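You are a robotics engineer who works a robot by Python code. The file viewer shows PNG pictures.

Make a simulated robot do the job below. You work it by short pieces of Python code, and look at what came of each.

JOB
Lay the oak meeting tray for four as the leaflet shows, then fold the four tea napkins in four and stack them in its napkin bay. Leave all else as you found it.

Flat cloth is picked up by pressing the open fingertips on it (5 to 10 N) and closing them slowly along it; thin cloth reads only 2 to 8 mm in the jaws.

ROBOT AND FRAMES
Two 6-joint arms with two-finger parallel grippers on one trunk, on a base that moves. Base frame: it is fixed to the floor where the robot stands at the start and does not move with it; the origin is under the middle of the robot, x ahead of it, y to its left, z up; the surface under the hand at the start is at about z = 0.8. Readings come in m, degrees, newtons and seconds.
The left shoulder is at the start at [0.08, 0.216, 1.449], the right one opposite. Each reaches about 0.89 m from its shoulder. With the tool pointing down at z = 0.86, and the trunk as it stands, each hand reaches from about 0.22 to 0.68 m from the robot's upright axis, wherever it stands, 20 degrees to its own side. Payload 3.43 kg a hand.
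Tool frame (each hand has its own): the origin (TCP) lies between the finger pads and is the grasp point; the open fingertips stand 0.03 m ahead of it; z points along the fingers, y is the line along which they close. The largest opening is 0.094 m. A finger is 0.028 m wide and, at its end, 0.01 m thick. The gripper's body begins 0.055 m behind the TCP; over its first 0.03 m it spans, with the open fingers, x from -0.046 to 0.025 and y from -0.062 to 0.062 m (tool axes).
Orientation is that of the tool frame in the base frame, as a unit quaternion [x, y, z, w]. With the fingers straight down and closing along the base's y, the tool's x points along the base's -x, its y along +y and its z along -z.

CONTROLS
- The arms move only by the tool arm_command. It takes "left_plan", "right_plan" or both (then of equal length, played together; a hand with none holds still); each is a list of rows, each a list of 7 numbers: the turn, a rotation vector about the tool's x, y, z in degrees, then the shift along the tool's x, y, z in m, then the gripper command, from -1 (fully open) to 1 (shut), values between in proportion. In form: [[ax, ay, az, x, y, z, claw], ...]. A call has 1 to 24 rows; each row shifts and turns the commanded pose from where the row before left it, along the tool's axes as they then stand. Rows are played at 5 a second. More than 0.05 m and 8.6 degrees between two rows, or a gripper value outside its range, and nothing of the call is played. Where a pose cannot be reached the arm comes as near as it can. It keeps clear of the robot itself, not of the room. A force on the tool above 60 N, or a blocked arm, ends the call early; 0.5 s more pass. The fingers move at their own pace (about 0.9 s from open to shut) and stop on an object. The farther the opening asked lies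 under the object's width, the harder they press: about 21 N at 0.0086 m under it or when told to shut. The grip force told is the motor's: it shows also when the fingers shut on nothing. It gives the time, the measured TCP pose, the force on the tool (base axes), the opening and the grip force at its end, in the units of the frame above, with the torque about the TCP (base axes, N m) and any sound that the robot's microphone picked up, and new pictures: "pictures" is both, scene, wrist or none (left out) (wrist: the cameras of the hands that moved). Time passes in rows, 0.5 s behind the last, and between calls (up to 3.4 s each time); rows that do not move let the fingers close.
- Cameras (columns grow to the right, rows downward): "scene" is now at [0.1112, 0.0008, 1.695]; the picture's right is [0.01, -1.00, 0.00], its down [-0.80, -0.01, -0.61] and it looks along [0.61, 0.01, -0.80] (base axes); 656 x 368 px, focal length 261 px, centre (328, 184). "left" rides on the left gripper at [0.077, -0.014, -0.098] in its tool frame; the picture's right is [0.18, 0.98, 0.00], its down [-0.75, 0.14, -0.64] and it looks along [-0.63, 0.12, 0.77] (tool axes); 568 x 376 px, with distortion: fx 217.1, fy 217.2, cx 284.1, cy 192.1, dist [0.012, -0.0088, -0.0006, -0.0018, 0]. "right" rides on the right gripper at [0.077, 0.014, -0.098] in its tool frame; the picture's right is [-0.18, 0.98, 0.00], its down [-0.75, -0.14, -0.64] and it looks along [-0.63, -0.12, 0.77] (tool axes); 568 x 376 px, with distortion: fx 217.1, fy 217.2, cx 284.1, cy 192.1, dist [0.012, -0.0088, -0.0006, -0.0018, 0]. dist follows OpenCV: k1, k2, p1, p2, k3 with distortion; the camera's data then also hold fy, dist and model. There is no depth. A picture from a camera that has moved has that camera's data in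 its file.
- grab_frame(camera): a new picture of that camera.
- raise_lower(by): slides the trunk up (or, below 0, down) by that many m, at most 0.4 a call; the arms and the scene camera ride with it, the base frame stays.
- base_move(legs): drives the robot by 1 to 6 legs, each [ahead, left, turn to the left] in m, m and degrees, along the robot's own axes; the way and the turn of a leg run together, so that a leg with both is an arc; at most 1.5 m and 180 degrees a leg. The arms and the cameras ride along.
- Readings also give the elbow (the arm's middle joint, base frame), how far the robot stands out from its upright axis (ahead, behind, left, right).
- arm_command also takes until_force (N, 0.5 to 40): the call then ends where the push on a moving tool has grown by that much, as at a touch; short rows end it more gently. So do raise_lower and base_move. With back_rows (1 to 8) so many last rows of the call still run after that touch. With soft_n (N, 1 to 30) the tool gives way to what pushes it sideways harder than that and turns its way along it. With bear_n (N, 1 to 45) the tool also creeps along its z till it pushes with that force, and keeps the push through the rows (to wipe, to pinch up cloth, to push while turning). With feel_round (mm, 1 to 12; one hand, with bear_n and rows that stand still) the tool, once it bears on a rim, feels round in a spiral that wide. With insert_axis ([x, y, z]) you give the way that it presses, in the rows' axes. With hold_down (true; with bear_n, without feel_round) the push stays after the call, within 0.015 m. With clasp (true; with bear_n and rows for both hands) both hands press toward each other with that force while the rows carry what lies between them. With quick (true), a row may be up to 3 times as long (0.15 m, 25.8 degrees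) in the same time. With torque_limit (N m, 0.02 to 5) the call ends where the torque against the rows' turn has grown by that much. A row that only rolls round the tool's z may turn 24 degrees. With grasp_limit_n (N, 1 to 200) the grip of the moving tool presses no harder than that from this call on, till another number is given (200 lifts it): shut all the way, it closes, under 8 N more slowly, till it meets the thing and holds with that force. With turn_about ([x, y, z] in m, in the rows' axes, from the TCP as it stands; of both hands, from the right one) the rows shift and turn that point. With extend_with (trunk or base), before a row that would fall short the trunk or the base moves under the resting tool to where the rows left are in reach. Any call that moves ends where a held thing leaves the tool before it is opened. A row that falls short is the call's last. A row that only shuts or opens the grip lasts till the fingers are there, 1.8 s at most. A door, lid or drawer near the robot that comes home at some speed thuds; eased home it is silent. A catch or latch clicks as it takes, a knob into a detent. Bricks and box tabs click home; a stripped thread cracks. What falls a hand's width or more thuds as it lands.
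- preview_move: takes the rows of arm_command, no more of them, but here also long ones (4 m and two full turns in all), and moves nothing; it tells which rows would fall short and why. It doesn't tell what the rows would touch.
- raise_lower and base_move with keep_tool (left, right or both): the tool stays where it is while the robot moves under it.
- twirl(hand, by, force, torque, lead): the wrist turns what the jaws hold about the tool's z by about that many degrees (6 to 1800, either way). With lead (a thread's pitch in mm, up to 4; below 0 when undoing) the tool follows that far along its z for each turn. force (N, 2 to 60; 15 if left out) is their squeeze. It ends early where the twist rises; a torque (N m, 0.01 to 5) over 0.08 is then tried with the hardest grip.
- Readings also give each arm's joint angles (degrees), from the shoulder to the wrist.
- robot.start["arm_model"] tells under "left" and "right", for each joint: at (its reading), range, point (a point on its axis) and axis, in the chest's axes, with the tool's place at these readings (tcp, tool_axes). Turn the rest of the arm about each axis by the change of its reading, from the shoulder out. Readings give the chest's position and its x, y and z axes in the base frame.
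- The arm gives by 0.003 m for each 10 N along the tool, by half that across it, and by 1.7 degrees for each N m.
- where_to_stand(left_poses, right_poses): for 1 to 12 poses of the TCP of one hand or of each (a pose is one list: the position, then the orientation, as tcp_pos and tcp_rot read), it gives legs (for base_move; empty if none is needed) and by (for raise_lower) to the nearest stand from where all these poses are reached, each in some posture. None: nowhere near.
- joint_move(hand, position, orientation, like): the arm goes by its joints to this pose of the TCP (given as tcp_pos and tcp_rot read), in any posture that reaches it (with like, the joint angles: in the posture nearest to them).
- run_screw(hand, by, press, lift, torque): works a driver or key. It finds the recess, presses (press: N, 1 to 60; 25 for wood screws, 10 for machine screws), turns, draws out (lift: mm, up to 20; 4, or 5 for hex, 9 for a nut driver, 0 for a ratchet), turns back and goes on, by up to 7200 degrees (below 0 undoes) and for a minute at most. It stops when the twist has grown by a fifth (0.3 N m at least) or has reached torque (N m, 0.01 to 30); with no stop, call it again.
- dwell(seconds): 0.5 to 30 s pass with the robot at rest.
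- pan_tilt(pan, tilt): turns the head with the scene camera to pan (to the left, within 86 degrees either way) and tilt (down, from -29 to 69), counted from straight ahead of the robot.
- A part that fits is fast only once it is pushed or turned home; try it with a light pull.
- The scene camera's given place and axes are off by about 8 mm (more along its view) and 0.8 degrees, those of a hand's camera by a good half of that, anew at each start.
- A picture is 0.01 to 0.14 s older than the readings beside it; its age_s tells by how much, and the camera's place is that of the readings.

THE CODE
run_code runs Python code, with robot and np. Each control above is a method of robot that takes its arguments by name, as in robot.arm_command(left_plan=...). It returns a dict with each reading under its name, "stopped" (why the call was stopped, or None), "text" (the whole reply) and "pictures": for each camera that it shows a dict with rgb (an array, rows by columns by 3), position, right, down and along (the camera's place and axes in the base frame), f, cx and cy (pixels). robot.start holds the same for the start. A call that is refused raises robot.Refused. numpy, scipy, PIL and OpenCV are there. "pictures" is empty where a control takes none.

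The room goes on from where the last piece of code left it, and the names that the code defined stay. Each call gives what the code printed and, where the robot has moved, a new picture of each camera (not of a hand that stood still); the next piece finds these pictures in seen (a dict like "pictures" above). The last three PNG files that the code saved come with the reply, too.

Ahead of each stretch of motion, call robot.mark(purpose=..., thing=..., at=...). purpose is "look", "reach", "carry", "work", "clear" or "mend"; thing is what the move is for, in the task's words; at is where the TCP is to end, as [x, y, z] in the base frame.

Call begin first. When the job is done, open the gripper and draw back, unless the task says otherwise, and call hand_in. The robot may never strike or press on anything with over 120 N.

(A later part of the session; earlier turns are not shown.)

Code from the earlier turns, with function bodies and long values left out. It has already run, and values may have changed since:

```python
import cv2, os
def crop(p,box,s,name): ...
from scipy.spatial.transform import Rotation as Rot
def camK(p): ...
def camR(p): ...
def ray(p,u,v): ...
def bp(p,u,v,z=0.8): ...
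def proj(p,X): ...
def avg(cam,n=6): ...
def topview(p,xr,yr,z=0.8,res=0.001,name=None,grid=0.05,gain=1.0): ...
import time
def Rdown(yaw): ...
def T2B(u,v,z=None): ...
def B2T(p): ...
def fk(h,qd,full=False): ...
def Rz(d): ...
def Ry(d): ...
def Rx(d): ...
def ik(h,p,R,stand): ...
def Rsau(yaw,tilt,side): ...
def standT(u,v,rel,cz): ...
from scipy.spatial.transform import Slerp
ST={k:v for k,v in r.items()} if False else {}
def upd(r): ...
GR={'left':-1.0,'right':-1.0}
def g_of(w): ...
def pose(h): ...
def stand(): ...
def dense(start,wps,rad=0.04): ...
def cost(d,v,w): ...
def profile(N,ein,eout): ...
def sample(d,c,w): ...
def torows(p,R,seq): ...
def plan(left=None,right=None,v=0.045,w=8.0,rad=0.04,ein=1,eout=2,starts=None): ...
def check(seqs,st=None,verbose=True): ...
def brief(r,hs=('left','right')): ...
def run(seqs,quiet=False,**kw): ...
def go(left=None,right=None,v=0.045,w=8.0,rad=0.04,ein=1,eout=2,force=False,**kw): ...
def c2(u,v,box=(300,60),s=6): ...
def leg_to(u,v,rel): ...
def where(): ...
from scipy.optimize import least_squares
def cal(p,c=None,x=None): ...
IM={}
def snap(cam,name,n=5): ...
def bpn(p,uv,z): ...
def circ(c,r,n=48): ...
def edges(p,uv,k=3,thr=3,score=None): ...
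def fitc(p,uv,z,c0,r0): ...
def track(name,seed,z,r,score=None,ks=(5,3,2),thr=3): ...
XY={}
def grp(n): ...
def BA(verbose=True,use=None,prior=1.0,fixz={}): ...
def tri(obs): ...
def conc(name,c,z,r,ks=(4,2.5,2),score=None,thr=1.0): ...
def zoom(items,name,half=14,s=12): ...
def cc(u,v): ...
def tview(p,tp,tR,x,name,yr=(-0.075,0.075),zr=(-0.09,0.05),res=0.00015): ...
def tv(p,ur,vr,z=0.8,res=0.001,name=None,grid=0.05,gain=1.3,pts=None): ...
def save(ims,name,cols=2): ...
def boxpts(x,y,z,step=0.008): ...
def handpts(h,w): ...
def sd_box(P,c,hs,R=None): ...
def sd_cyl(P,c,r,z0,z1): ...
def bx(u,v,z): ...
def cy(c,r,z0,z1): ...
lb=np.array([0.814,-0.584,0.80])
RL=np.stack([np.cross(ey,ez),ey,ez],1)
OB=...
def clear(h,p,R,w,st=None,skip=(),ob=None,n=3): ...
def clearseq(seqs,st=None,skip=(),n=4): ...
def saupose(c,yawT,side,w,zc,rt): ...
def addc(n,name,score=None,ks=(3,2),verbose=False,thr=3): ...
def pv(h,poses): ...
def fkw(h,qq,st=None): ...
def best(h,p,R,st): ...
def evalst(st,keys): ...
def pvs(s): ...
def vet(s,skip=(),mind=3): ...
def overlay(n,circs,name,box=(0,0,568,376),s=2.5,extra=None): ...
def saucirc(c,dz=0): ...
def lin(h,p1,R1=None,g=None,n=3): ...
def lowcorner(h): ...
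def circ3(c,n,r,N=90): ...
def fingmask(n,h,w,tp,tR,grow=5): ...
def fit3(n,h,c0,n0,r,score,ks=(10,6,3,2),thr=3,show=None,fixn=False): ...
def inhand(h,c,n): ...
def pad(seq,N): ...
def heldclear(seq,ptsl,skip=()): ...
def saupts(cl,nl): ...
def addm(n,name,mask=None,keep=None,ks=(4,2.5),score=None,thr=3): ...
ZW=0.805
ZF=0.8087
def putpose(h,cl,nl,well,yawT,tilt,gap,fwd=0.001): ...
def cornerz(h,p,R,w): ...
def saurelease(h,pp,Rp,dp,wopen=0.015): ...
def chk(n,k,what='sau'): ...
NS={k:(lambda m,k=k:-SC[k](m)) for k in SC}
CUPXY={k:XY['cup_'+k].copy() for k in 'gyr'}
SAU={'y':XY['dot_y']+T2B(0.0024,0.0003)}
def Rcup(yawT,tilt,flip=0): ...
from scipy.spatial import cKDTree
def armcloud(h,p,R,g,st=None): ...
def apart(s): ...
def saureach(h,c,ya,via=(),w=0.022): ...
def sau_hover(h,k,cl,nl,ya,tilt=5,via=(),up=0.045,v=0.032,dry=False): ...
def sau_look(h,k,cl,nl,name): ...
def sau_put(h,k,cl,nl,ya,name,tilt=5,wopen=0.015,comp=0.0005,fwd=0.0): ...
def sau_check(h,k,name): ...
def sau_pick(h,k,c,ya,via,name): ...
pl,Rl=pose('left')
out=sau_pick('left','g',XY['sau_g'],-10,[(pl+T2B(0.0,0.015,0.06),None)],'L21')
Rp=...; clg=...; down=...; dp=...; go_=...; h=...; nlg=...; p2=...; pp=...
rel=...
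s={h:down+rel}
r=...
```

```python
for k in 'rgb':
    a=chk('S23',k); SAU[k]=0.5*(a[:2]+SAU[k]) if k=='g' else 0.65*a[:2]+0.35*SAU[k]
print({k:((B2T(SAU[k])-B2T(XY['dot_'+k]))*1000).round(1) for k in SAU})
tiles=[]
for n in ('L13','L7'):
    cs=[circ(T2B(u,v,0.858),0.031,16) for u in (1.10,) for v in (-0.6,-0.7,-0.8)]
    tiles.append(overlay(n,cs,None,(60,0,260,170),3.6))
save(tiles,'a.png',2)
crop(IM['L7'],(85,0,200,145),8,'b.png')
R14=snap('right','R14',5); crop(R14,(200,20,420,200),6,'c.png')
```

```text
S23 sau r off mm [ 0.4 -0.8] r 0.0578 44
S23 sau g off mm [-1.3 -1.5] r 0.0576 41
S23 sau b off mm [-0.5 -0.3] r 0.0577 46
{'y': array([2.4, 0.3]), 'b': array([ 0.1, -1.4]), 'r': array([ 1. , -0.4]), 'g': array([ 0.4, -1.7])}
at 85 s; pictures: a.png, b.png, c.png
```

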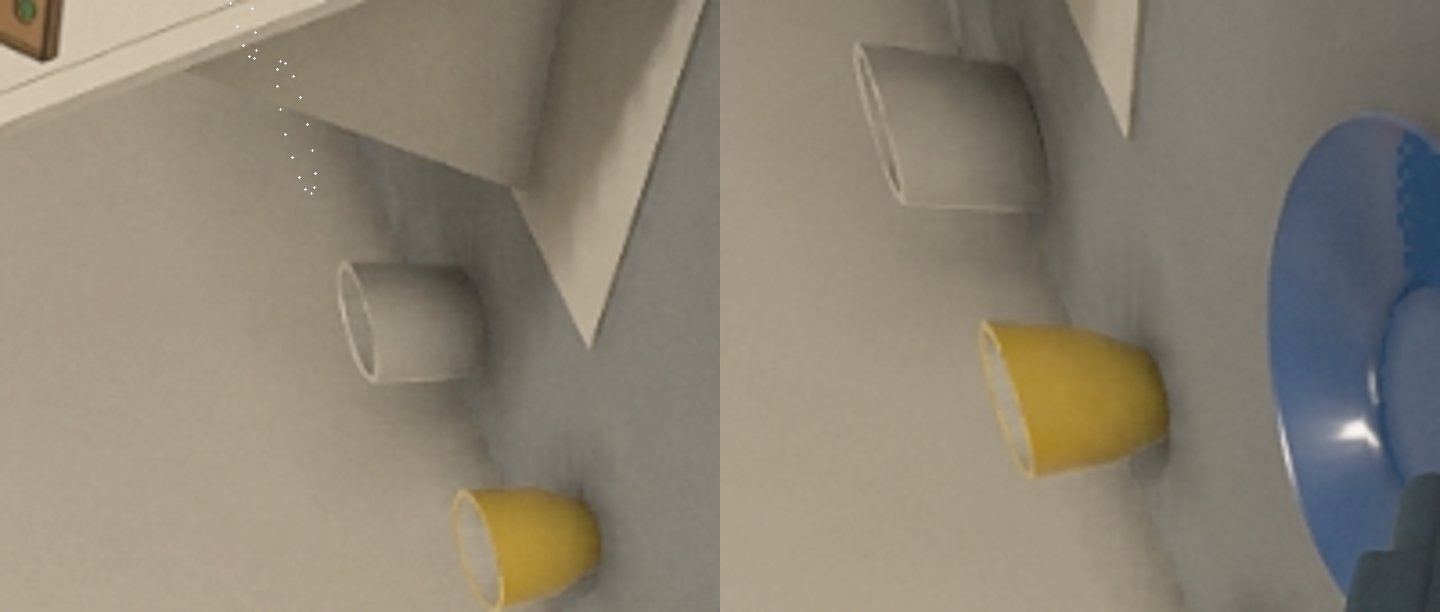

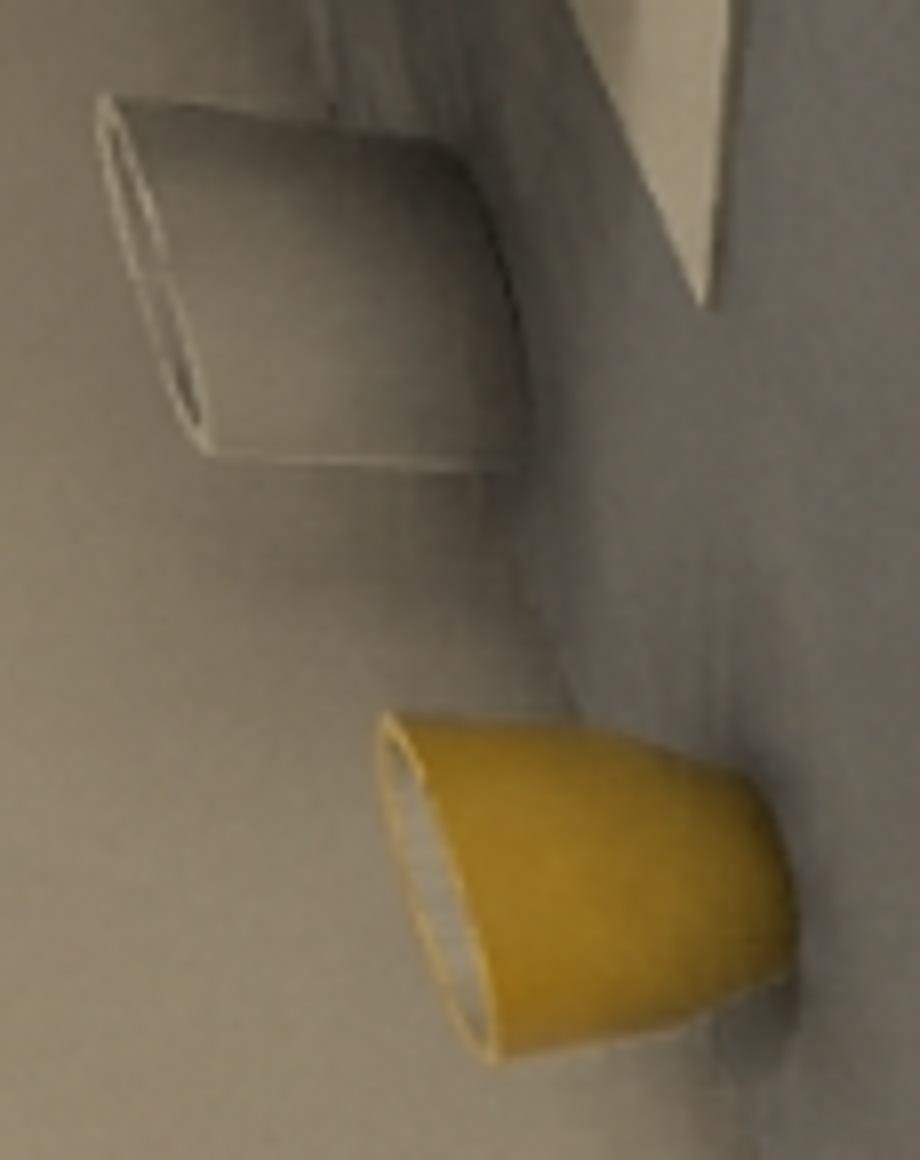

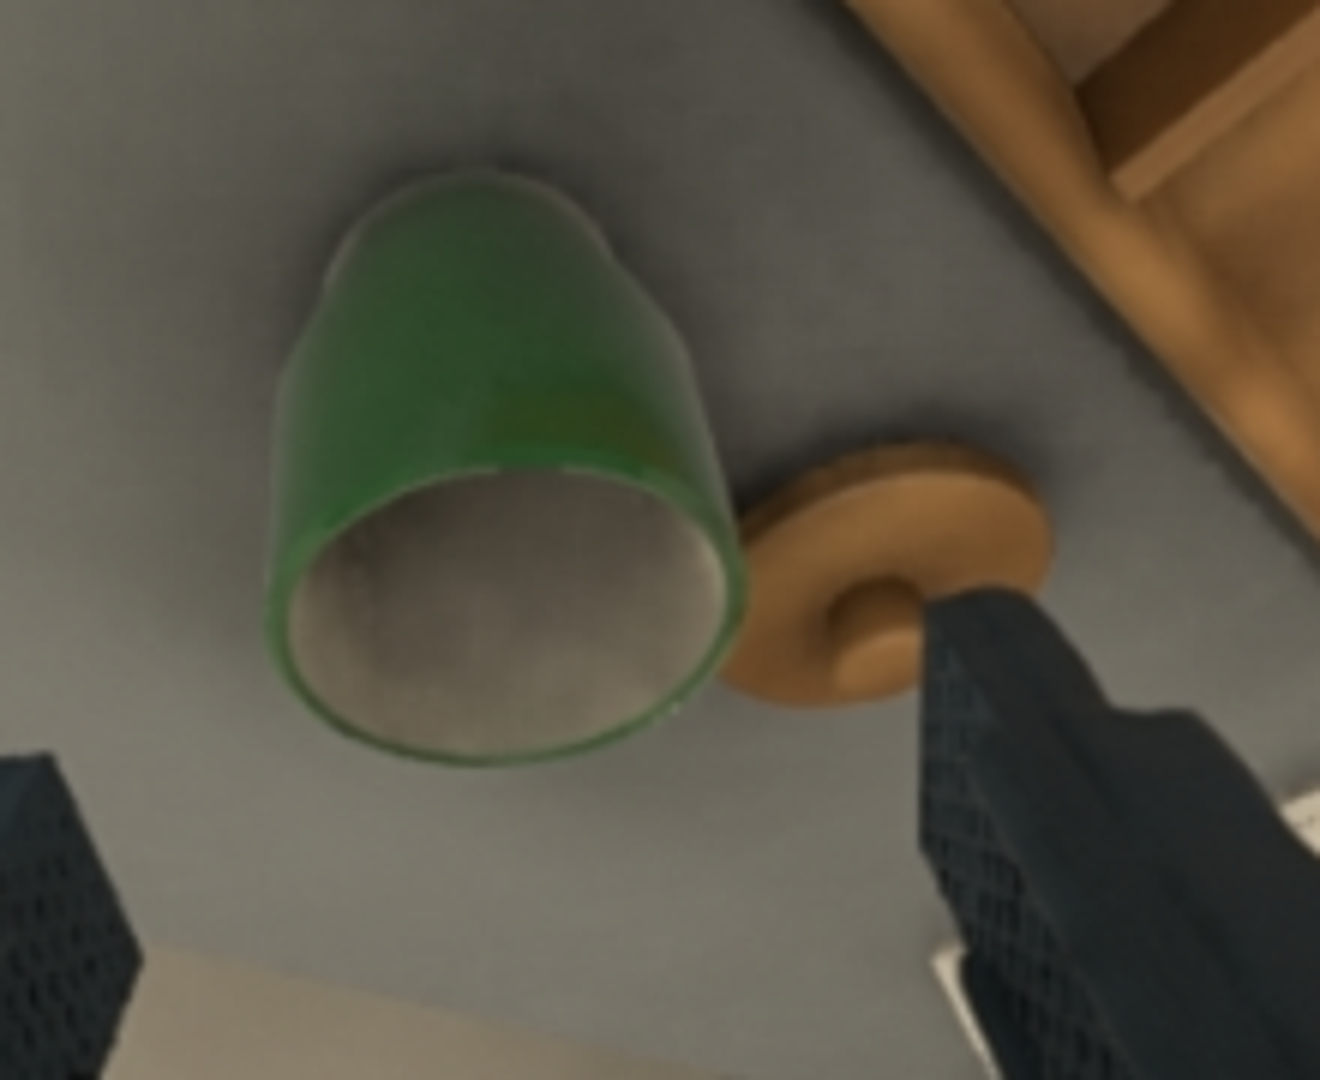

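```python
def rayd(p,uv):
    d=np.array(p['dist'],float) if 'dist' in p else np.zeros(5)
    xy=cv2.undistortPoints(np.array(uv,float).reshape(-1,1,2),camK(p),d)[:,0]; r=np.c_[xy,np.ones(len(xy))]@camR(p); return r/np.linalg.norm(r,axis=1)[:,None]
def un(pts,box,s): return np.array(pts,float)/s+np.array(box)-0.5
def circres(n,uv,c,r):
    P=proj(cal(IM[n]),circ(c,r,720)); return cKDTree(P).query(uv)[0]
def sideres(n,uv,c,r):
    p=cal(IM[n]); d=rayd(p,uv)[:,:2]; d/=np.linalg.norm(d,axis=1)[:,None]; o=c[:2]-p['position'][:2]
    return (np.abs(d[:,0]*o[1]-d[:,1]*o[0])-r)/np.linalg.norm(o)*217
rim={'L6':un([(237,37),(219,90),(300,295),(318,240),(285,115),(245,215)],(100,0),7),'L7':un([(106,95),(208,453),(130,260),(185,290)],(85,0),8),'L13':un([(345,261),(376,382),(339,285),(376,340)],(60,0),3.6)}
side={'L6':un([(350,58),(430,72),(360,300),(450,302)],(100,0),7),'L7':un([(200,107),(380,133),(300,460),(480,468)],(85,0),8),'L13':un([(400,263),(420,381)],(60,0),3.6)}
base={'L6':un([(516,220),(500,135)],(100,0),7),'L7':un([(527,380),(505,260)],(85,0),8),'L13':un([(483,330)],(60,0),3.6)}
def f(x):
    o=[]
    for n in rim: o+=[circres(n,rim[n],x[:3],x[3]),sideres(n,side[n],x[:3],x[3]),circres(n,base[n],np.r_[x[:2],0.8],x[3])*0.5]
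    return np.concatenate(o)
ft=least_squares(f,np.r_[T2B(1.11,-0.48),0.868,0.034],loss='soft_l1',diff_step=1e-4); print(B2T(ft.x[:3]).round(4),ft.x[3].round(4),np.abs(ft.fun).mean().round(2))
CAD=ft.x.copy(); OB['caddy']=cy(B2T(CAD[:2]),0.034,0.8,0.872)
# cup profile from the side view
p=cal(IM['L7']); pts=un([(390,712),(500,718),(590,728),(670,750),(750,778),(500,1062),(600,1045),(680,1028),(740,995),(790,975)],(85,0),8)
for d in rayd(p,pts):
    o=CUPXY['y']-p['position'][:2]; t=(o@d[:2])/(d[:2]@d[:2]); X=p['position']+t*d; print('z %.3f r %.4f'%(X[2],np.linalg.norm(X[:2]-CUPXY['y'])))
c,n,N,e=fit3('R14','right',np.r_[CUPXY['g'],0.858],[0,0,1],0.028,NS['g'],ks=(5,3,2),thr=1.5,fixn=True,show='a.png'); print(B2T(c),B2T(CUPXY['g']),N,e)
print('strut',B2T(bp(cal(IM['L13']),*un([(512,188)],(60,0),3.6)[0],0.803)))
```

```text
[ 1.123  -0.4868  0.8617] 0.0316 0.24
z 0.859 r 0.0315
z 0.841 r 0.0301
z 0.826 r 0.0281
z 0.813 r 0.0238
z 0.798 r 0.0181
z 0.858 r 0.0317
z 0.840 r 0.0307
z 0.824 r 0.0292
z 0.811 r 0.0240
z 0.800 r 0.0210
[ 0.5372281  -0.69299395  0.86249898] [ 0.54087286 -0.69843027] 120 0.12
strut [ 1.0011545  -0.46194684  0.803     ]
at 85 s; pictures: a.png
```

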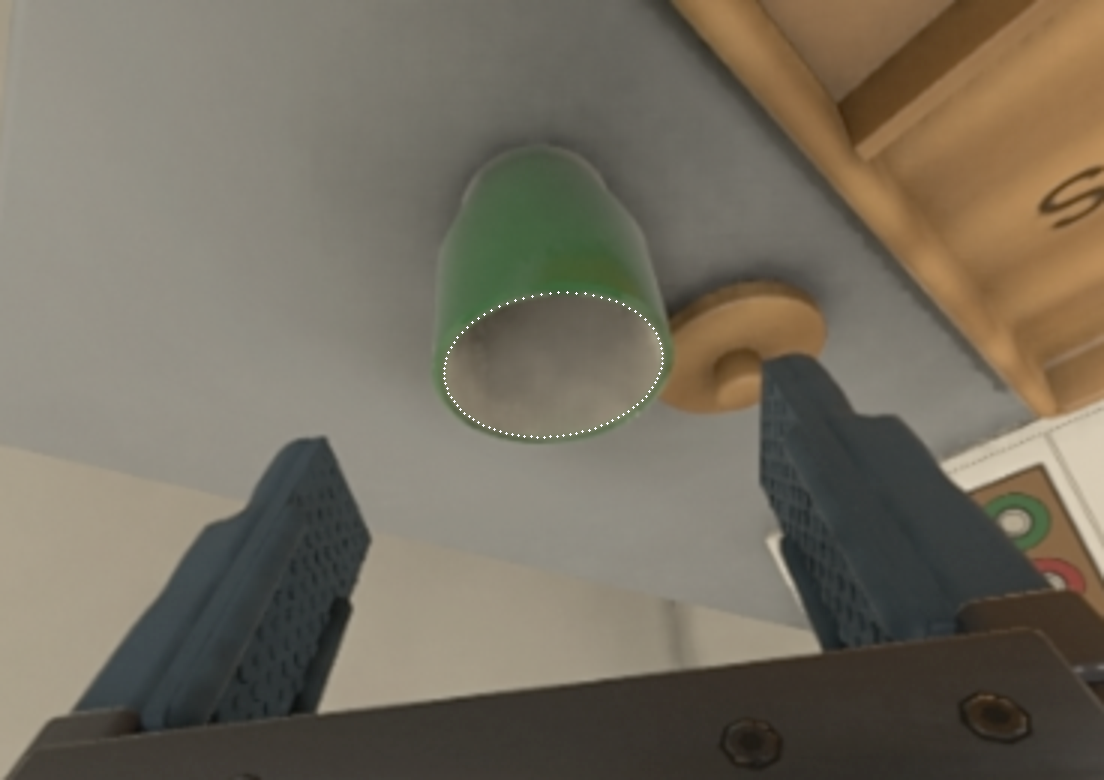

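```python
OB['strut']=lambda P: np.maximum(sd_box(P,[0.91,-0.583,0.90],[0.095,0.125,0.10]), (P[:,0]-1.003)*0.93+(P[:,2]-0.8)*0.37)
OB['strut']=lambda P: np.maximum(np.maximum(sd_box(P,[0.91,-0.583,0.90],[0.095,0.125,0.10]), (P[:,0]-1.003)*0.93+(P[:,2]-0.8)*0.37), -(P-lb)@RL[:,0])
def cuppose(c,z,ya,t,flip=0): return np.r_[c[:2],z],Rcup(ya,t,flip)
def search(h,c,z,stands,yaws,tilts,flips=(0,1),skip=(),w=0.08,top=10,minc=8):
    out=[]
    for ya in yaws:
      for t in tilts:
        for fl in flips:
          p,R=cuppose(c,z,ya,t,fl); F,Bd=handpts(h,w); P=B2T(np.vstack([F,Bd])@R.T+p); Wp=B2T(np.linspace(p-0.13*R[:,2],p-0.205*R[:,2],4))
          hc=min(min(f(P).min(),f(Wp).min()-0.046) for k,f in OB.items() if k not in skip)*1000
          if hc<minc: continue
          for stt in stands:
            st=standT(*stt); b=best(h,p,R,st)
            if b[1]<3: continue
            cl_=clear(h,p,R,w,st,skip=skip,n=1)[0]
            if cl_[0]>=minc: out.append((round(min(b[1],20)+min(cl_[0],25),1),stt,ya,t,fl,round(b[1]),cl_,b[0].round().astype(int).tolist()))
    out.sort(key=lambda a:-a[0]); return out
t0=time.time()
stands=[(0.26,v,rel,cz) for v in (-0.4,-0.3,-0.2,-0.1) for rel in (-70,-55,-40) for cz in (1.2,1.3)]
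o=search('left',CAD,0.85,stands,(-75,-60,-45,-30),(35,45,55,65),skip=('caddy','cup_y'))
for a in o[:25]: print(a)
print(time.time()-t0)
```

```text
(30, (0.26, -0.3, -55, 1.2), -75, 55, 0, 30, (10, 'fing', 'wall'), [47, 45, 0, 51, 51, -75, -71])
(30, (0.26, -0.2, -70, 1.2), -75, 55, 0, 31, (10, 'fing', 'wall'), [58, 45, 0, 51, 50, -72, -69])
(30, (0.26, -0.3, -55, 1.2), -75, 55, 1, 30, (10, 'fing', 'wall'), [47, 45, 0, 51, 51, -75, 109])
(30, (0.26, -0.2, -70, 1.2), -75, 55, 1, 31, (10, 'fing', 'wall'), [58, 45, 0, 51, 50, -72, 111])
(30, (0.26, -0.3, -70, 1.2), -75, 65, 1, 33, (10, 'fing', 'wall'), [69, 41, 0, 53, 63, -78, 100])
(30, (0.26, -0.3, -55, 1.2), -75, 65, 1, 27, (10, 'fing', 'wall'), [49, 44, 0, 48, 63, -71, 101])
(30, (0.26, -0.2, -70, 1.2), -75, 65, 1, 28, (10, 'fing', 'wall'), [60, 43, 0, 49, 62, -68, 103])
(28, (0.26, -0.2, -70, 1.2), -75, 45, 0, 30, (8, 'fore', 'leaflet'), [56, 48, 0, 51, 40, -77, -63])
(28, (0.26, -0.2, -70, 1.2), -75, 45, 1, 30, (8, 'fore', 'leaflet'), [56, 48, 0, 51, 40, -77, 117])
(np.float64(28.0), (0.26, -0.2, -55, 1.2), -75, 55, 0, 18, (10, 'fing', 'wall'), [38, 52, 0, 39, 50, -64, -70])
(np.float64(28.0), (0.26, -0.2, -55, 1.2), -75, 55, 1, 18, (10, 'fing', 'wall'), [38, 52, 0, 39, 50, -64, 110])
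(28, (0.26, -0.1, -55, 1.2), -45, 65, 1, 20, (8, 'fing', 'wall'), [23, 44, 0, 47, 25, -29, 152])
(np.float64(26.8), (0.26, -0.2, -55, 1.2), -75, 45, 0, 16, (11, 'fing', 'wall'), [36, 55, 0, 36, 39, -68, -64])
(np.float64(26.8), (0.26, -0.2, -55, 1.2), -75, 45, 1, 16, (11, 'fing', 'wall'), [36, 55, 0, 36, 39, -68, 116])
(np.float64(25.8), (0.26, -0.2, -55, 1.2), -75, 65, 1, 16, (10, 'fing', 'wall'), [39, 50, 0, 36, 63, -61, 100])
(np.float64(25.6), (0.26, -0.4, -40, 1.2), -75, 65, 1, 16, (10, 'fing', 'wall'), [38, 50, 0, 36, 65, -73, 94])
(np.float64(23.5), (0.26, -0.1, -70, 1.2), -75, 55, 0, 13, (10, 'fing', 'wall'), [49, 54, 0, 34, 50, -60, -69])
(np.float64(23.5), (0.26, -0.1, -70, 1.2), -75, 55, 1, 13, (10, 'fing', 'wall'), [49, 54, 0, 34, 50, -60, 111])
(np.float64(21.7), (0.26, -0.1, -70, 1.2), -75, 65, 1, 12, (10, 'fing', 'wall'), [51, 52, 0, 32, 64, -56, 100])
(np.float64(20.4), (0.26, -0.1, -70, 1.2), -75, 45, 0, 9, (11, 'fing', 'wall'), [48, 58, 0, 30, 39, -63, -63])
(np.float64(20.4), (0.26, -0.1, -70, 1.2), -75, 45, 1, 9, (11, 'fing', 'wall'), [48, 58, 0, 30, 39, -63, 117])
(np.float64(19.1), (0.26, -0.3, -40, 1.2), -75, 55, 0, 9, (10, 'fing', 'wall'), [27, 56, 0, 30, 53, -65, -77])
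(np.float64(19.1), (0.26, -0.3, -40, 1.2), -75, 55, 1, 9, (10, 'fing', 'wall'), [27, 56, 0, 30, 53, -65, 103])
(np.float64(14.1), (0.26, -0.3, -40, 1.2), -75, 65, 1, 4, (10, 'fing', 'wall'), [29, 56, 0, 25, 67, -62, 92])
1.7177352905273438
at 85 s; pictures: none, as the robot has not moved
```

```python
ZC=0.853; DZC=ZW+0.0048-0.8   # cup rises by this when it stands on a seated saucer
for t in (30,35,40):
  for ya in (-15,0,15):
    p,R=cuppose(CUPXY['r'],ZC,ya,t); print('pick',t,ya,[round(best('left',q_,R,stand())[1]) for q_ in (p,p+[0,0,0.08],p-0.07*R[:,2])],best('left',p,R,stand())[0].round(),clear('left',p,R,0.088,skip=('cup_r',),n=1))
  for ya in (-60,-45,-30):
    p,R=cuppose(SAU['r'],ZC+DZC,ya,t); print(' put',t,ya,[round(best('left',q_,R,stand())[1]) for q_ in (p,p+[0,0,0.07],p-0.07*R[:,2])],best('left',p,R,stand())[0].round(),clear('left',p,R,0.08,n=1))
for ya in (-45,-30,-15,0,15):
    p,R=cuppose(SAU['g'],ZC+DZC,ya,30); print(' putG',ya,[round(best('right',q_,R,stand())[1]) for q_ in (p,p+[0,0,0.05],p+[0,0,0.08],p-0.07*R[:,2])],best('right',p,R,stand())[0].round(),clear('right',p,R,0.08,n=1))
```

```text
pick 30 -15 [13, 31, 38] [ 50.  51.   0.  33.  16. -58. -33.] [(20, 'fing', 'table')]
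pick 30 0 [19, 35, 39] [ 48.  48.   0.  40.   6. -58. -12.] [(20, 'fing', 'table')]
pick 30 15 [20, 35, 39] [ 45.  47.   0.  40.  -4. -58.   9.] [(20, 'fing', 'table')]
 put 30 -60 [29, 17, 17] [ -5.   6.   0. 108.   9. -86. -16.] [(3, 'fing', 'sau_r')]
 put 30 -45 [31, 18, 18] [ -9.   6.   0. 109.  -1. -84.   1.] [(3, 'fing', 'sau_r')]
 put 30 -30 [29, 17, 17] [-13.   6.   0. 108. -10. -86.  18.] [(3, 'fing', 'sau_r')]
pick 35 -15 [19, 36, 41] [ 51.  47.   0.  40.  19. -56. -35.] [(20, 'fing', 'table')]
pick 35 0 [25, 40, 43] [ 48.  44.   0.  46.   7. -55. -13.] [(20, 'fing', 'table')]
pick 35 15 [26, 40, 43] [ 45.  43.   0.  46.  -5. -55.   9.] [(20, 'fing', 'table')]
 put 35 -60 [35, 23, 24] [ -4.   4.   0. 110.  11. -80. -17.] [(3, 'fing', 'sau_r')]
 put 35 -45 [36, 24, 23] [ -9.   3.   0. 110.  -1. -78.   1.] [(3, 'fing', 'sau_r')]
 put 35 -30 [35, 23, 23] [-14.   4.   0. 109. -12. -80.  20.] [(3, 'fing', 'sau_r')]
pick 40 -15 [24, 39, 45] [ 51.  43.   0.  44.  23. -53. -37.] [(21, 'fing', 'table')]
pick 40 0 [30, 44, 43] [ 48.  40.   0.  50.   9. -51. -14.] [(21, 'fing', 'table')]
pick 40 15 [30, 44, 44] [ 45.  40.   0.  51.  -6. -51.  10.] [(21, 'fing', 'table')]
 put 40 -60 [34, 28, 22] [ -3.   1.   0. 110.  13. -74. -19.] [(4, 'fing', 'sau_r')]
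 put 40 -45 [33, 27, 21] [ -9.   0.   0. 111.  -1. -72.   1.] [(4, 'fing', 'sau_r')]
 put 40 -30 [34, 28, 23] [-14.   1.   0. 110. -14. -74.  21.] [(4, 'fing', 'sau_r')]
 putG -45 [10, 10, 7, 6] [-48.   7.   0. 107. -24. -95.  49.] [(3, 'fing', 'sau_g')]
 putG -30 [13, 13, 11, 10] [-45.   4.   0. 110. -18. -90.  33.] [(3, 'fing', 'sau_g')]
 putG -15 [17, 17, 14, 15] [-41.   3.   0. 113.  -9. -86.  17.] [(3, 'fing', 'sau_g')]
 putG 0 [21, 21, 15, 18] [-37.   2.   0. 113.   0. -85.  -1.] [(3, 'fing', 'sau_g')]
 putG 15 [25, 19, 14, 16] [-33.   3.   0. 112.  10. -87. -18.] [(3, 'fing', 'sau_g')]
at 85 s; pictures: none, as the robot has not moved
```

```python
ZC=0.856
CUPXY['g']=T2B(0.5405,-0.6977)
pgr,Rg=cuppose(CUPXY['g'],ZC,-40,30)
prr,Rr_=cuppose(CUPXY['r'],ZC,0,37)
pl,Rl=pose('left'); pr,Rr=pose('right')
sL=plan(left=[(pl+T2B(0.0,0.02,0.075),None),(prr-0.10*Rr_[:,2]+[0,0,0.01],Rr_,g_of(0.088)),(prr-0.065*Rr_[:,2],Rr_)],v=0.045,w=8.3,rad=0.05)['left']
sR=plan(right=[(pgr,Rg)],v=0.018)['right']
sR=[(pr,Rr,GR['right'])]*(len(sL)-len(sR)-5)+sR+[sR[-1]]+[(pgr,Rg,1)]*4
s={'left':sL,'right':sR}; vet(s,skip=('cup_g',)); apart(s)
```

```text
left rows 18 min margin -0.1 at 3 end q [ 49.  34.   0.  72.   7. -70. -12.] max dq 19.0 elbow z min 0.935
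right rows 18 min margin 31.3 at 0 end q [ 11.  36.   0.  61.   4. -68.  -9.] max dq 5.0 elbow z min 1.01
 clear left [(21, 'fing', 'tleft', 0), (26, 'fing', 'tnear', 0), (27, 'fing', 'cup_r', 17), (31, 'fing', 'sau_g', 0)]
 clear right [(9, 'fing', 'lid', 12), (23, 'fing', 'table', 12), (23, 'fing', 'tright', 12), (30, 'fing', 'tdiv2', 12)]
 preview left left hand would fall short: row 4 (row 4: joint 3 at its end (1 is at the shoulder); short by 0.012 m and 1.0 degrees; another posture of the arm reaches the last pose; with extend_with the robot looks for a place from which the rows are in reach)
 preview right every row is in reach
 hands apart mm 183 at 0
at 85 s; pictures: scene
```

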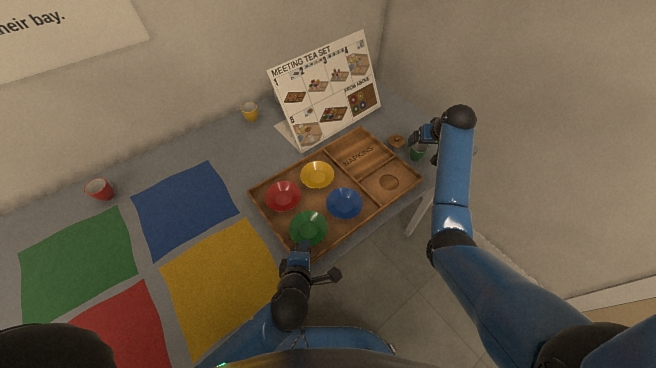

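```python
def mix(Ra,Rb,t): return Slerp([0,1],Rot.from_matrix([Ra,Rb]))(t).as_matrix()
sL=plan(left=[(pl+T2B(0.01,0.005,0.05),None),(T2B(0.68,-0.08,0.94),mix(Rl,Rr_,0.3)),(prr-0.10*Rr_[:,2]+[0,0,0.005],Rr_,g_of(0.088)),(prr-0.065*Rr_[:,2],Rr_)],v=0.045,w=8.3,rad=0.06)['left']
sR=plan(right=[(pgr,Rg)],v=0.018)['right']
sR=[(pr,Rr,GR['right'])]*(len(sL)-len(sR)-5)+sR+[sR[-1]]+[(pgr,Rg,1)]*4
s={'left':sL,'right':sR}; ok=vet(s,skip=('cup_g',))
if ok:
    robot.mark(purpose="reach",thing="green cup and red cup",at=list(pgr))
    r=run(s,grasp_limit_n=10)
    L24=snap('left','L24',3); R24=snap('right','R24',3)
    c,n,N,e=fit3('L24','left',np.r_[CUPXY['r'],0.859],[0,0,1],0.0288,NS['r'],ks=(6,3,2),thr=1.5,fixn=True,show='a.png'); print(B2T(c),B2T(CUPXY['r']),N,e)
```

```text
left rows 18 min margin 5.5 at 0 end q [ 49.  34.   0.  72.   7. -70. -12.] max dq 18.0 elbow z min 0.935
right rows 18 min margin 31.3 at 0 end q [ 11.  36.   0.  61.   4. -68.  -9.] max dq 5.0 elbow z min 1.01
 clear left [(23, 'fing', 'tleft', 0), (27, 'fing', 'cup_r', 17), (27, 'fing', 'sau_g', 0), (29, 'fing', 'tnear', 0)]
 clear right [(9, 'fing', 'lid', 12), (23, 'fing', 'table', 12), (23, 'fing', 'tright', 12), (30, 'fing', 'tdiv2', 12)]
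 preview left every row is in reach
 preview right every row is in reach
left T [1.008  0.2406 0.909 ] F [-1.9, 1.4, -0.4] w 0.0876 gf 0.1 q [49.1, 34.1, 0.0, 72.2, 7.4, -70.1, -11.7]
right T [ 0.5409 -0.6982  0.8563] F [-0.5, -0.6, -1.4] w 0.0683 gf 0.0 q [10.5, 36.3, 0.0, 61.2, 4.0, -67.6, -8.6]
t 89.6 stopped: None chest z 1.2989 ["left joints allow a turn about the tool's z of: [160.0, -180.0]", "right joints allow a turn about the tool's z of: [180.0, -160.0]"]
[1.04775285 0.23864047 0.85975184] [1.04799512 0.2387938 ] 120 0.13
at 90 s; pictures: scene, right, left, a.png
```

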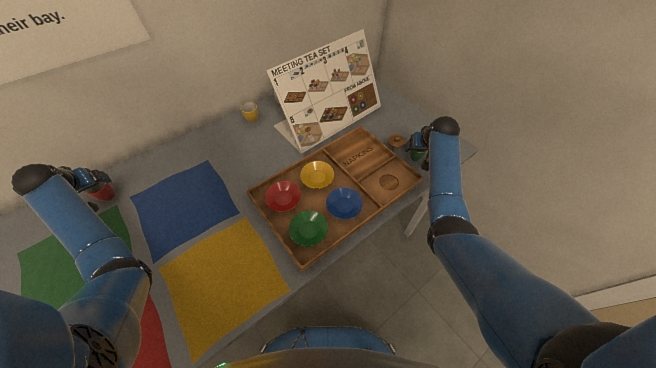

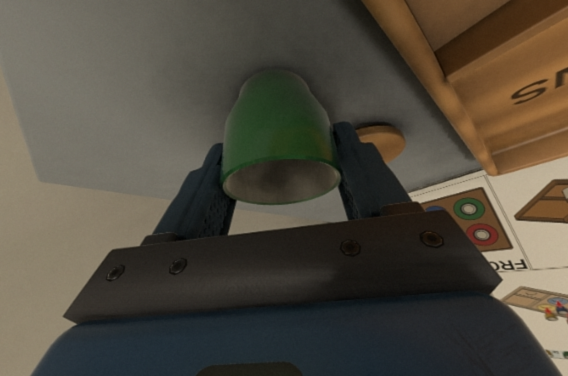

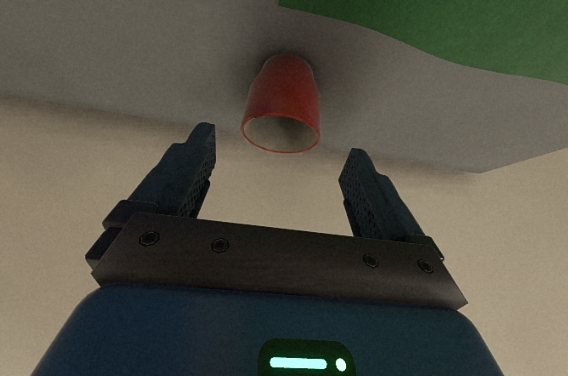

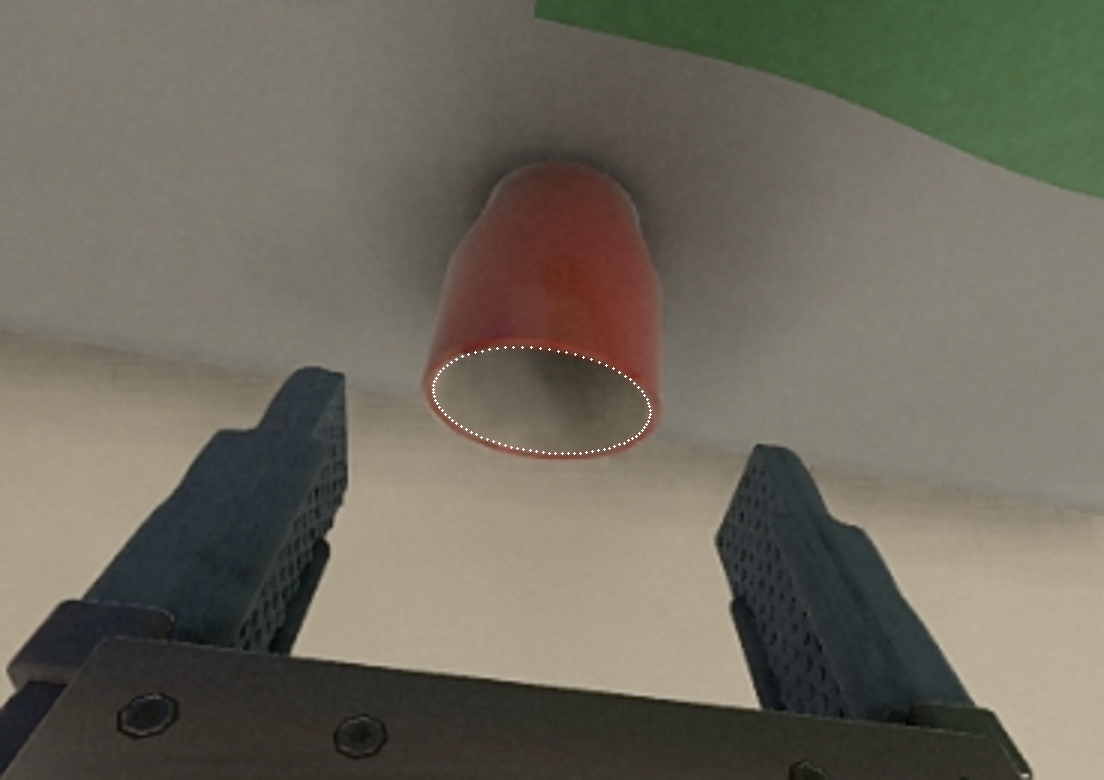

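```python
sL=plan(left=[(prr,Rr_,g_of(0.08))],v=0.02)['left']; sL+=[(prr,Rr_,1)]
robot.mark(purpose="reach",thing="red cup",at=list(prr))
r=run({'left':sL},grasp_limit_n=10); brief(r,('right',))
def cupfit(h,k,name,show='a.png',c0=None):
    tp,tR=pose(h); snap(h,name,3)
    c,n,N,e=fit3(name,h,tp+[0,0,0.003] if c0 is None else c0,[0,0,1],0.0288,NS[k],ks=(6,3,2),thr=1.5,show=show); cl=tR.T@(c-tp); nl=tR.T@n
    print(k,'rim centre T',B2T(c).round(4),'n',B2T(n).round(3),'in tool',cl.round(4),N,e); return cl,nl
cgl,ngl=cupfit('right','g','R25'); crl,nrl=cupfit('left','r','L25','b.png')
```

```text
left T [1.048  0.2381 0.8565] F [2.0, 0.5, 2.2] w 0.0634 gf 11.3 q [48.0, 41.9, 0.0, 48.7, 7.5, -54.4, -13.0]
t 93.7 stopped: None chest z 1.299 ["left joints allow a turn about the tool's z of: [160.0, -180.0]"]
right T [ 0.5408 -0.6982  0.8563] F [-0.6, 0.0, -0.8] w 0.0634 gf 10.3 q [10.5, 36.3, 0.0, 61.3, 4.0, -67.7, -8.5]
t 93.7 stopped: None chest z 1.299 ["left joints allow a turn about the tool's z of: [160.0, -180.0]"]
g rim centre T [ 0.5402 -0.6964  0.8599] n [ 0.007 -0.003  1.   ] in tool [-0.0004  0.0009 -0.0039] 69 0.17
r rim centre T [1.0497 0.2378 0.8596] n [0.011 0.001 1.   ] in tool [-0.0032 -0.0003 -0.0015] 72 0.17
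at 94 s; pictures: scene, left, a.png, b.png
```

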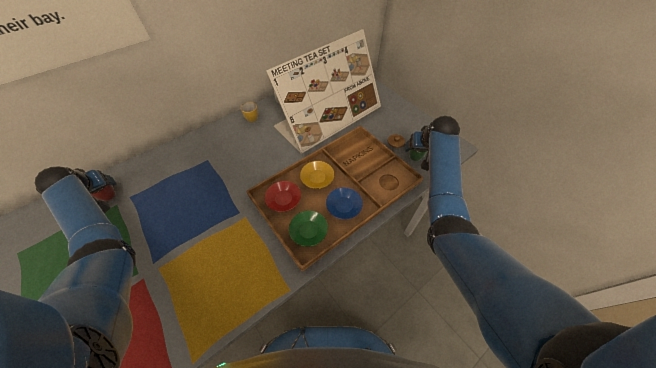

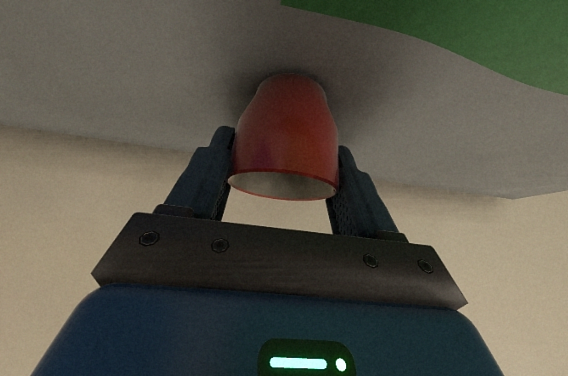

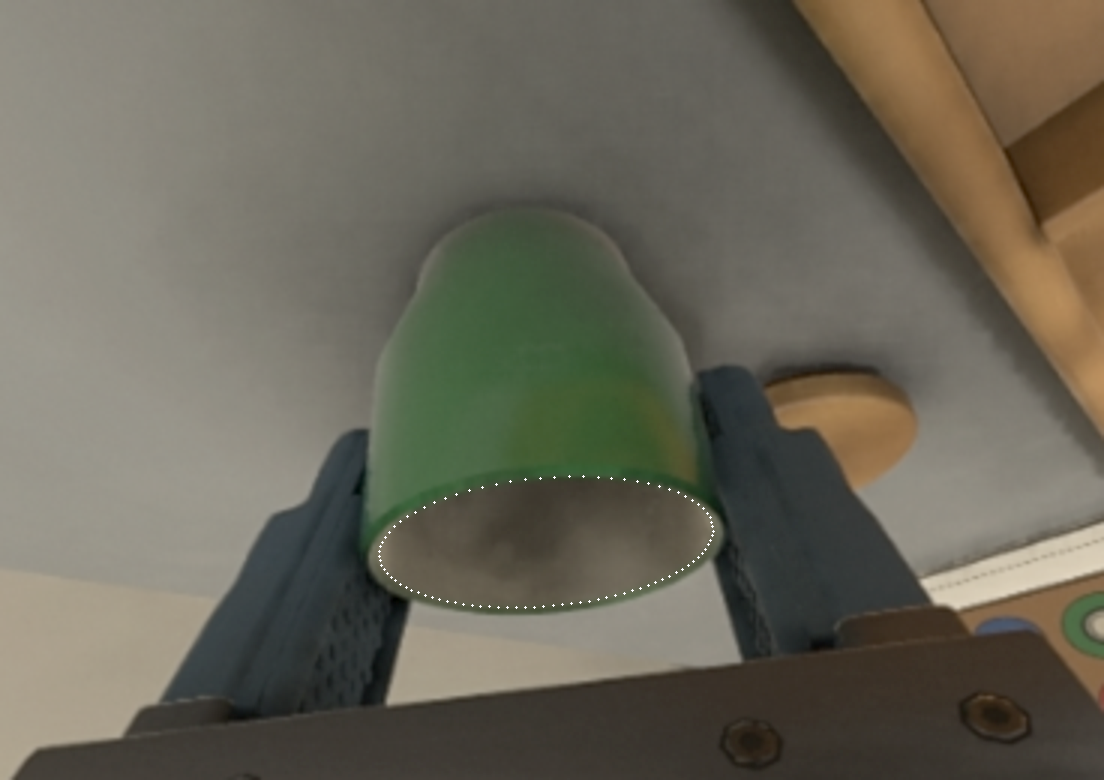

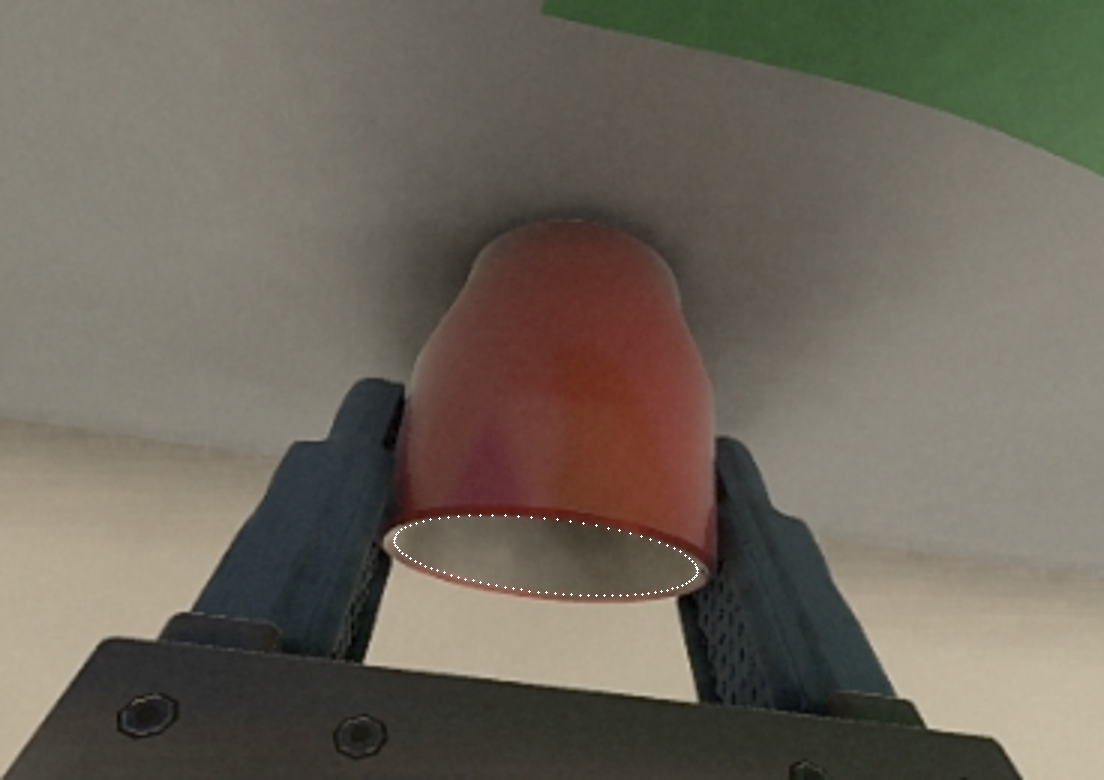

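```python
def cuppts(cl,nl): return np.vstack([circ3(cl,nl,0.032,24),circ3(cl-0.034*nl,nl,0.029,24),circ3(cl-0.0595*nl,nl,0.022,24)])
def cupput(cl,nl,c,ya,t,zr,flip=0):
    R=Rcup(ya,t,flip); n=R@nl
    if n[2]<np.cos(np.radians(1.0)): R=Rot.align_vectors([[0,0,1]],[n])[0].as_matrix()@R
    return np.r_[c[:2],zr]-R@cl,R
ZR=0.8597+DZC
ppg,Rpg=cupput(cgl,ngl,SAU['g'],-10,30,ZR); ppr,Rpr=cupput(crl,nrl,SAU['r'],-62,37,ZR)
pl,Rl=pose('left'); pr,Rr=pose('right')
s=plan(left=[(pl+[0,0,0.065],None),(ppr+[0,0,0.06],Rpr),(ppr+[0,0,0.012],Rpr)],right=[(pr+[0,0,0.065],None),(ppg+[0,0,0.06],Rpg),(ppg+[0,0,0.012],Rpg)],v=0.04,w=7,rad=0.04,ein=2,eout=3)
ok=vet(s,skip=('cup_g','cup_r')); heldclear(s['left'],cuppts(crl,nrl),skip=('cup_r','table')); heldclear(s['right'],cuppts(cgl,ngl),skip=('cup_g','table')); apart(s)
```

```text
left rows 20 min margin 25.8 at 15 end q [ -3.   3.   0. 112.  13. -81. -20.] max dq 10.0 elbow z min 0.94
right rows 20 min margin 18.3 at 15 end q [-40.   3.   0. 115.  -6. -88.  11.] max dq 7.0 elbow z min 0.94
 clear left [(19, 'fing', 'sau_r', 19), (37, 'fing', 'table', 0), (37, 'fing', 'tfloor', 19), (61, 'body', 'tleft', 19)]
 clear right [(18, 'fing', 'sau_g', 19), (34, 'fing', 'table', 0), (36, 'fing', 'tfloor', 19), (38, 'fing', 'lid', 0)]
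 preview left every row is in reach
 preview right every row is in reach
 held [(-5, 'sau_r', 19), (13, 'tfloor', 19), (38, 'tfar', 13), (38, 'tleft', 13)]
 held [(-5, 'sau_g', 19), (13, 'tfloor', 19), (31, 'lid', 0), (35, 'tright', 3)]
 hands apart mm 40 at 18
at 94 s; pictures: scene
```

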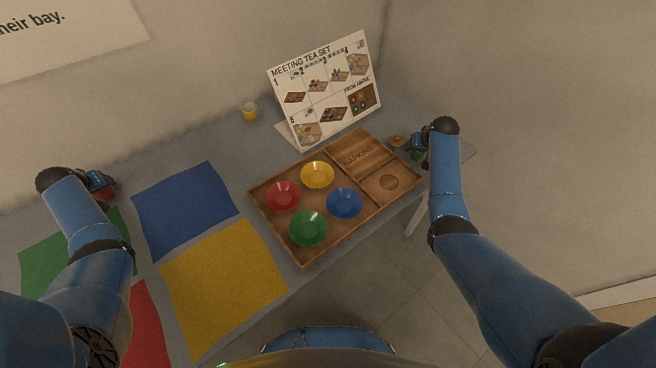

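```python
ppr,Rpr=cupput(crl,nrl,SAU['r'],-85,37,ZR); ppg,Rpg=cupput(cgl,ngl,SAU['g'],0,30,ZR)
s=plan(left=[(pl+[0,0,0.065],None),(ppr+[0,0,0.06],Rpr),(ppr+[0,0,0.012],Rpr)],right=[(pr+[0,0,0.065],None),(ppg+[0,0,0.06],Rpg),(ppg+[0,0,0.012],Rpg)],v=0.042,w=7,rad=0.04,ein=2,eout=3)
ok=vet(s,skip=('cup_g','cup_r')); apart(s)
if ok:
    robot.mark(purpose="carry",thing="green cup and red cup",at=list(ppg))
    r=run(s)
    cg2,ng2=cupfit('right','g','R26'); cr2,nr2=cupfit('left','r','L26','b.png')
```

```text
left rows 19 min margin 19.0 at 15 end q [  3.   8.   0. 107.  28. -89. -45.] max dq 10.0 elbow z min 0.945
right rows 19 min margin 18.5 at 14 end q [-37.   3.   0. 115.   0. -88.  -1.] max dq 8.0 elbow z min 0.939
 clear left [(19, 'fing', 'sau_r', 18), (37, 'fing', 'tfloor', 18), (38, 'fing', 'table', 0), (62, 'fing', 'tfar', 13)]
 clear right [(18, 'fing', 'sau_g', 18), (35, 'fing', 'table', 0), (36, 'fing', 'tfloor', 18), (38, 'fing', 'lid', 0)]
 preview left every row is in reach
 preview right every row is in reach
 hands apart mm 76 at 17
left T [ 0.6797 -0.2125  0.8762] F [-0.2, -2.7, -0.9] w 0.0634 gf 10.3 q [3.1, 7.5, 0.0, 106.6, 27.5, -88.7, -44.8]
right T [ 0.5417 -0.2175  0.8774] F [-1.8, 0.3, 0.7] w 0.0634 gf 9.8 q [-36.9, 3.0, 0.0, 114.9, -0.1, -87.8, -0.4]
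t 98.1 stopped: None chest z 1.2989 ["left joints allow a turn about the tool's z of: [120.0, -210.0]", "right joints allow a turn about the tool's z of: [170.0, -170.0]"]
g rim centre T [ 0.5414 -0.217   0.8803] n [-0.001  0.004  1.   ] in tool [-0.0012  0.0005 -0.0027] 71 0.18
r rim centre T [ 0.6795 -0.214   0.8793] n [ 0.007 -0.009  1.   ] in tool [-0.003  -0.0004 -0.0016] 72 0.2
at 98 s; pictures: scene, right, left, a.png, b.png
```

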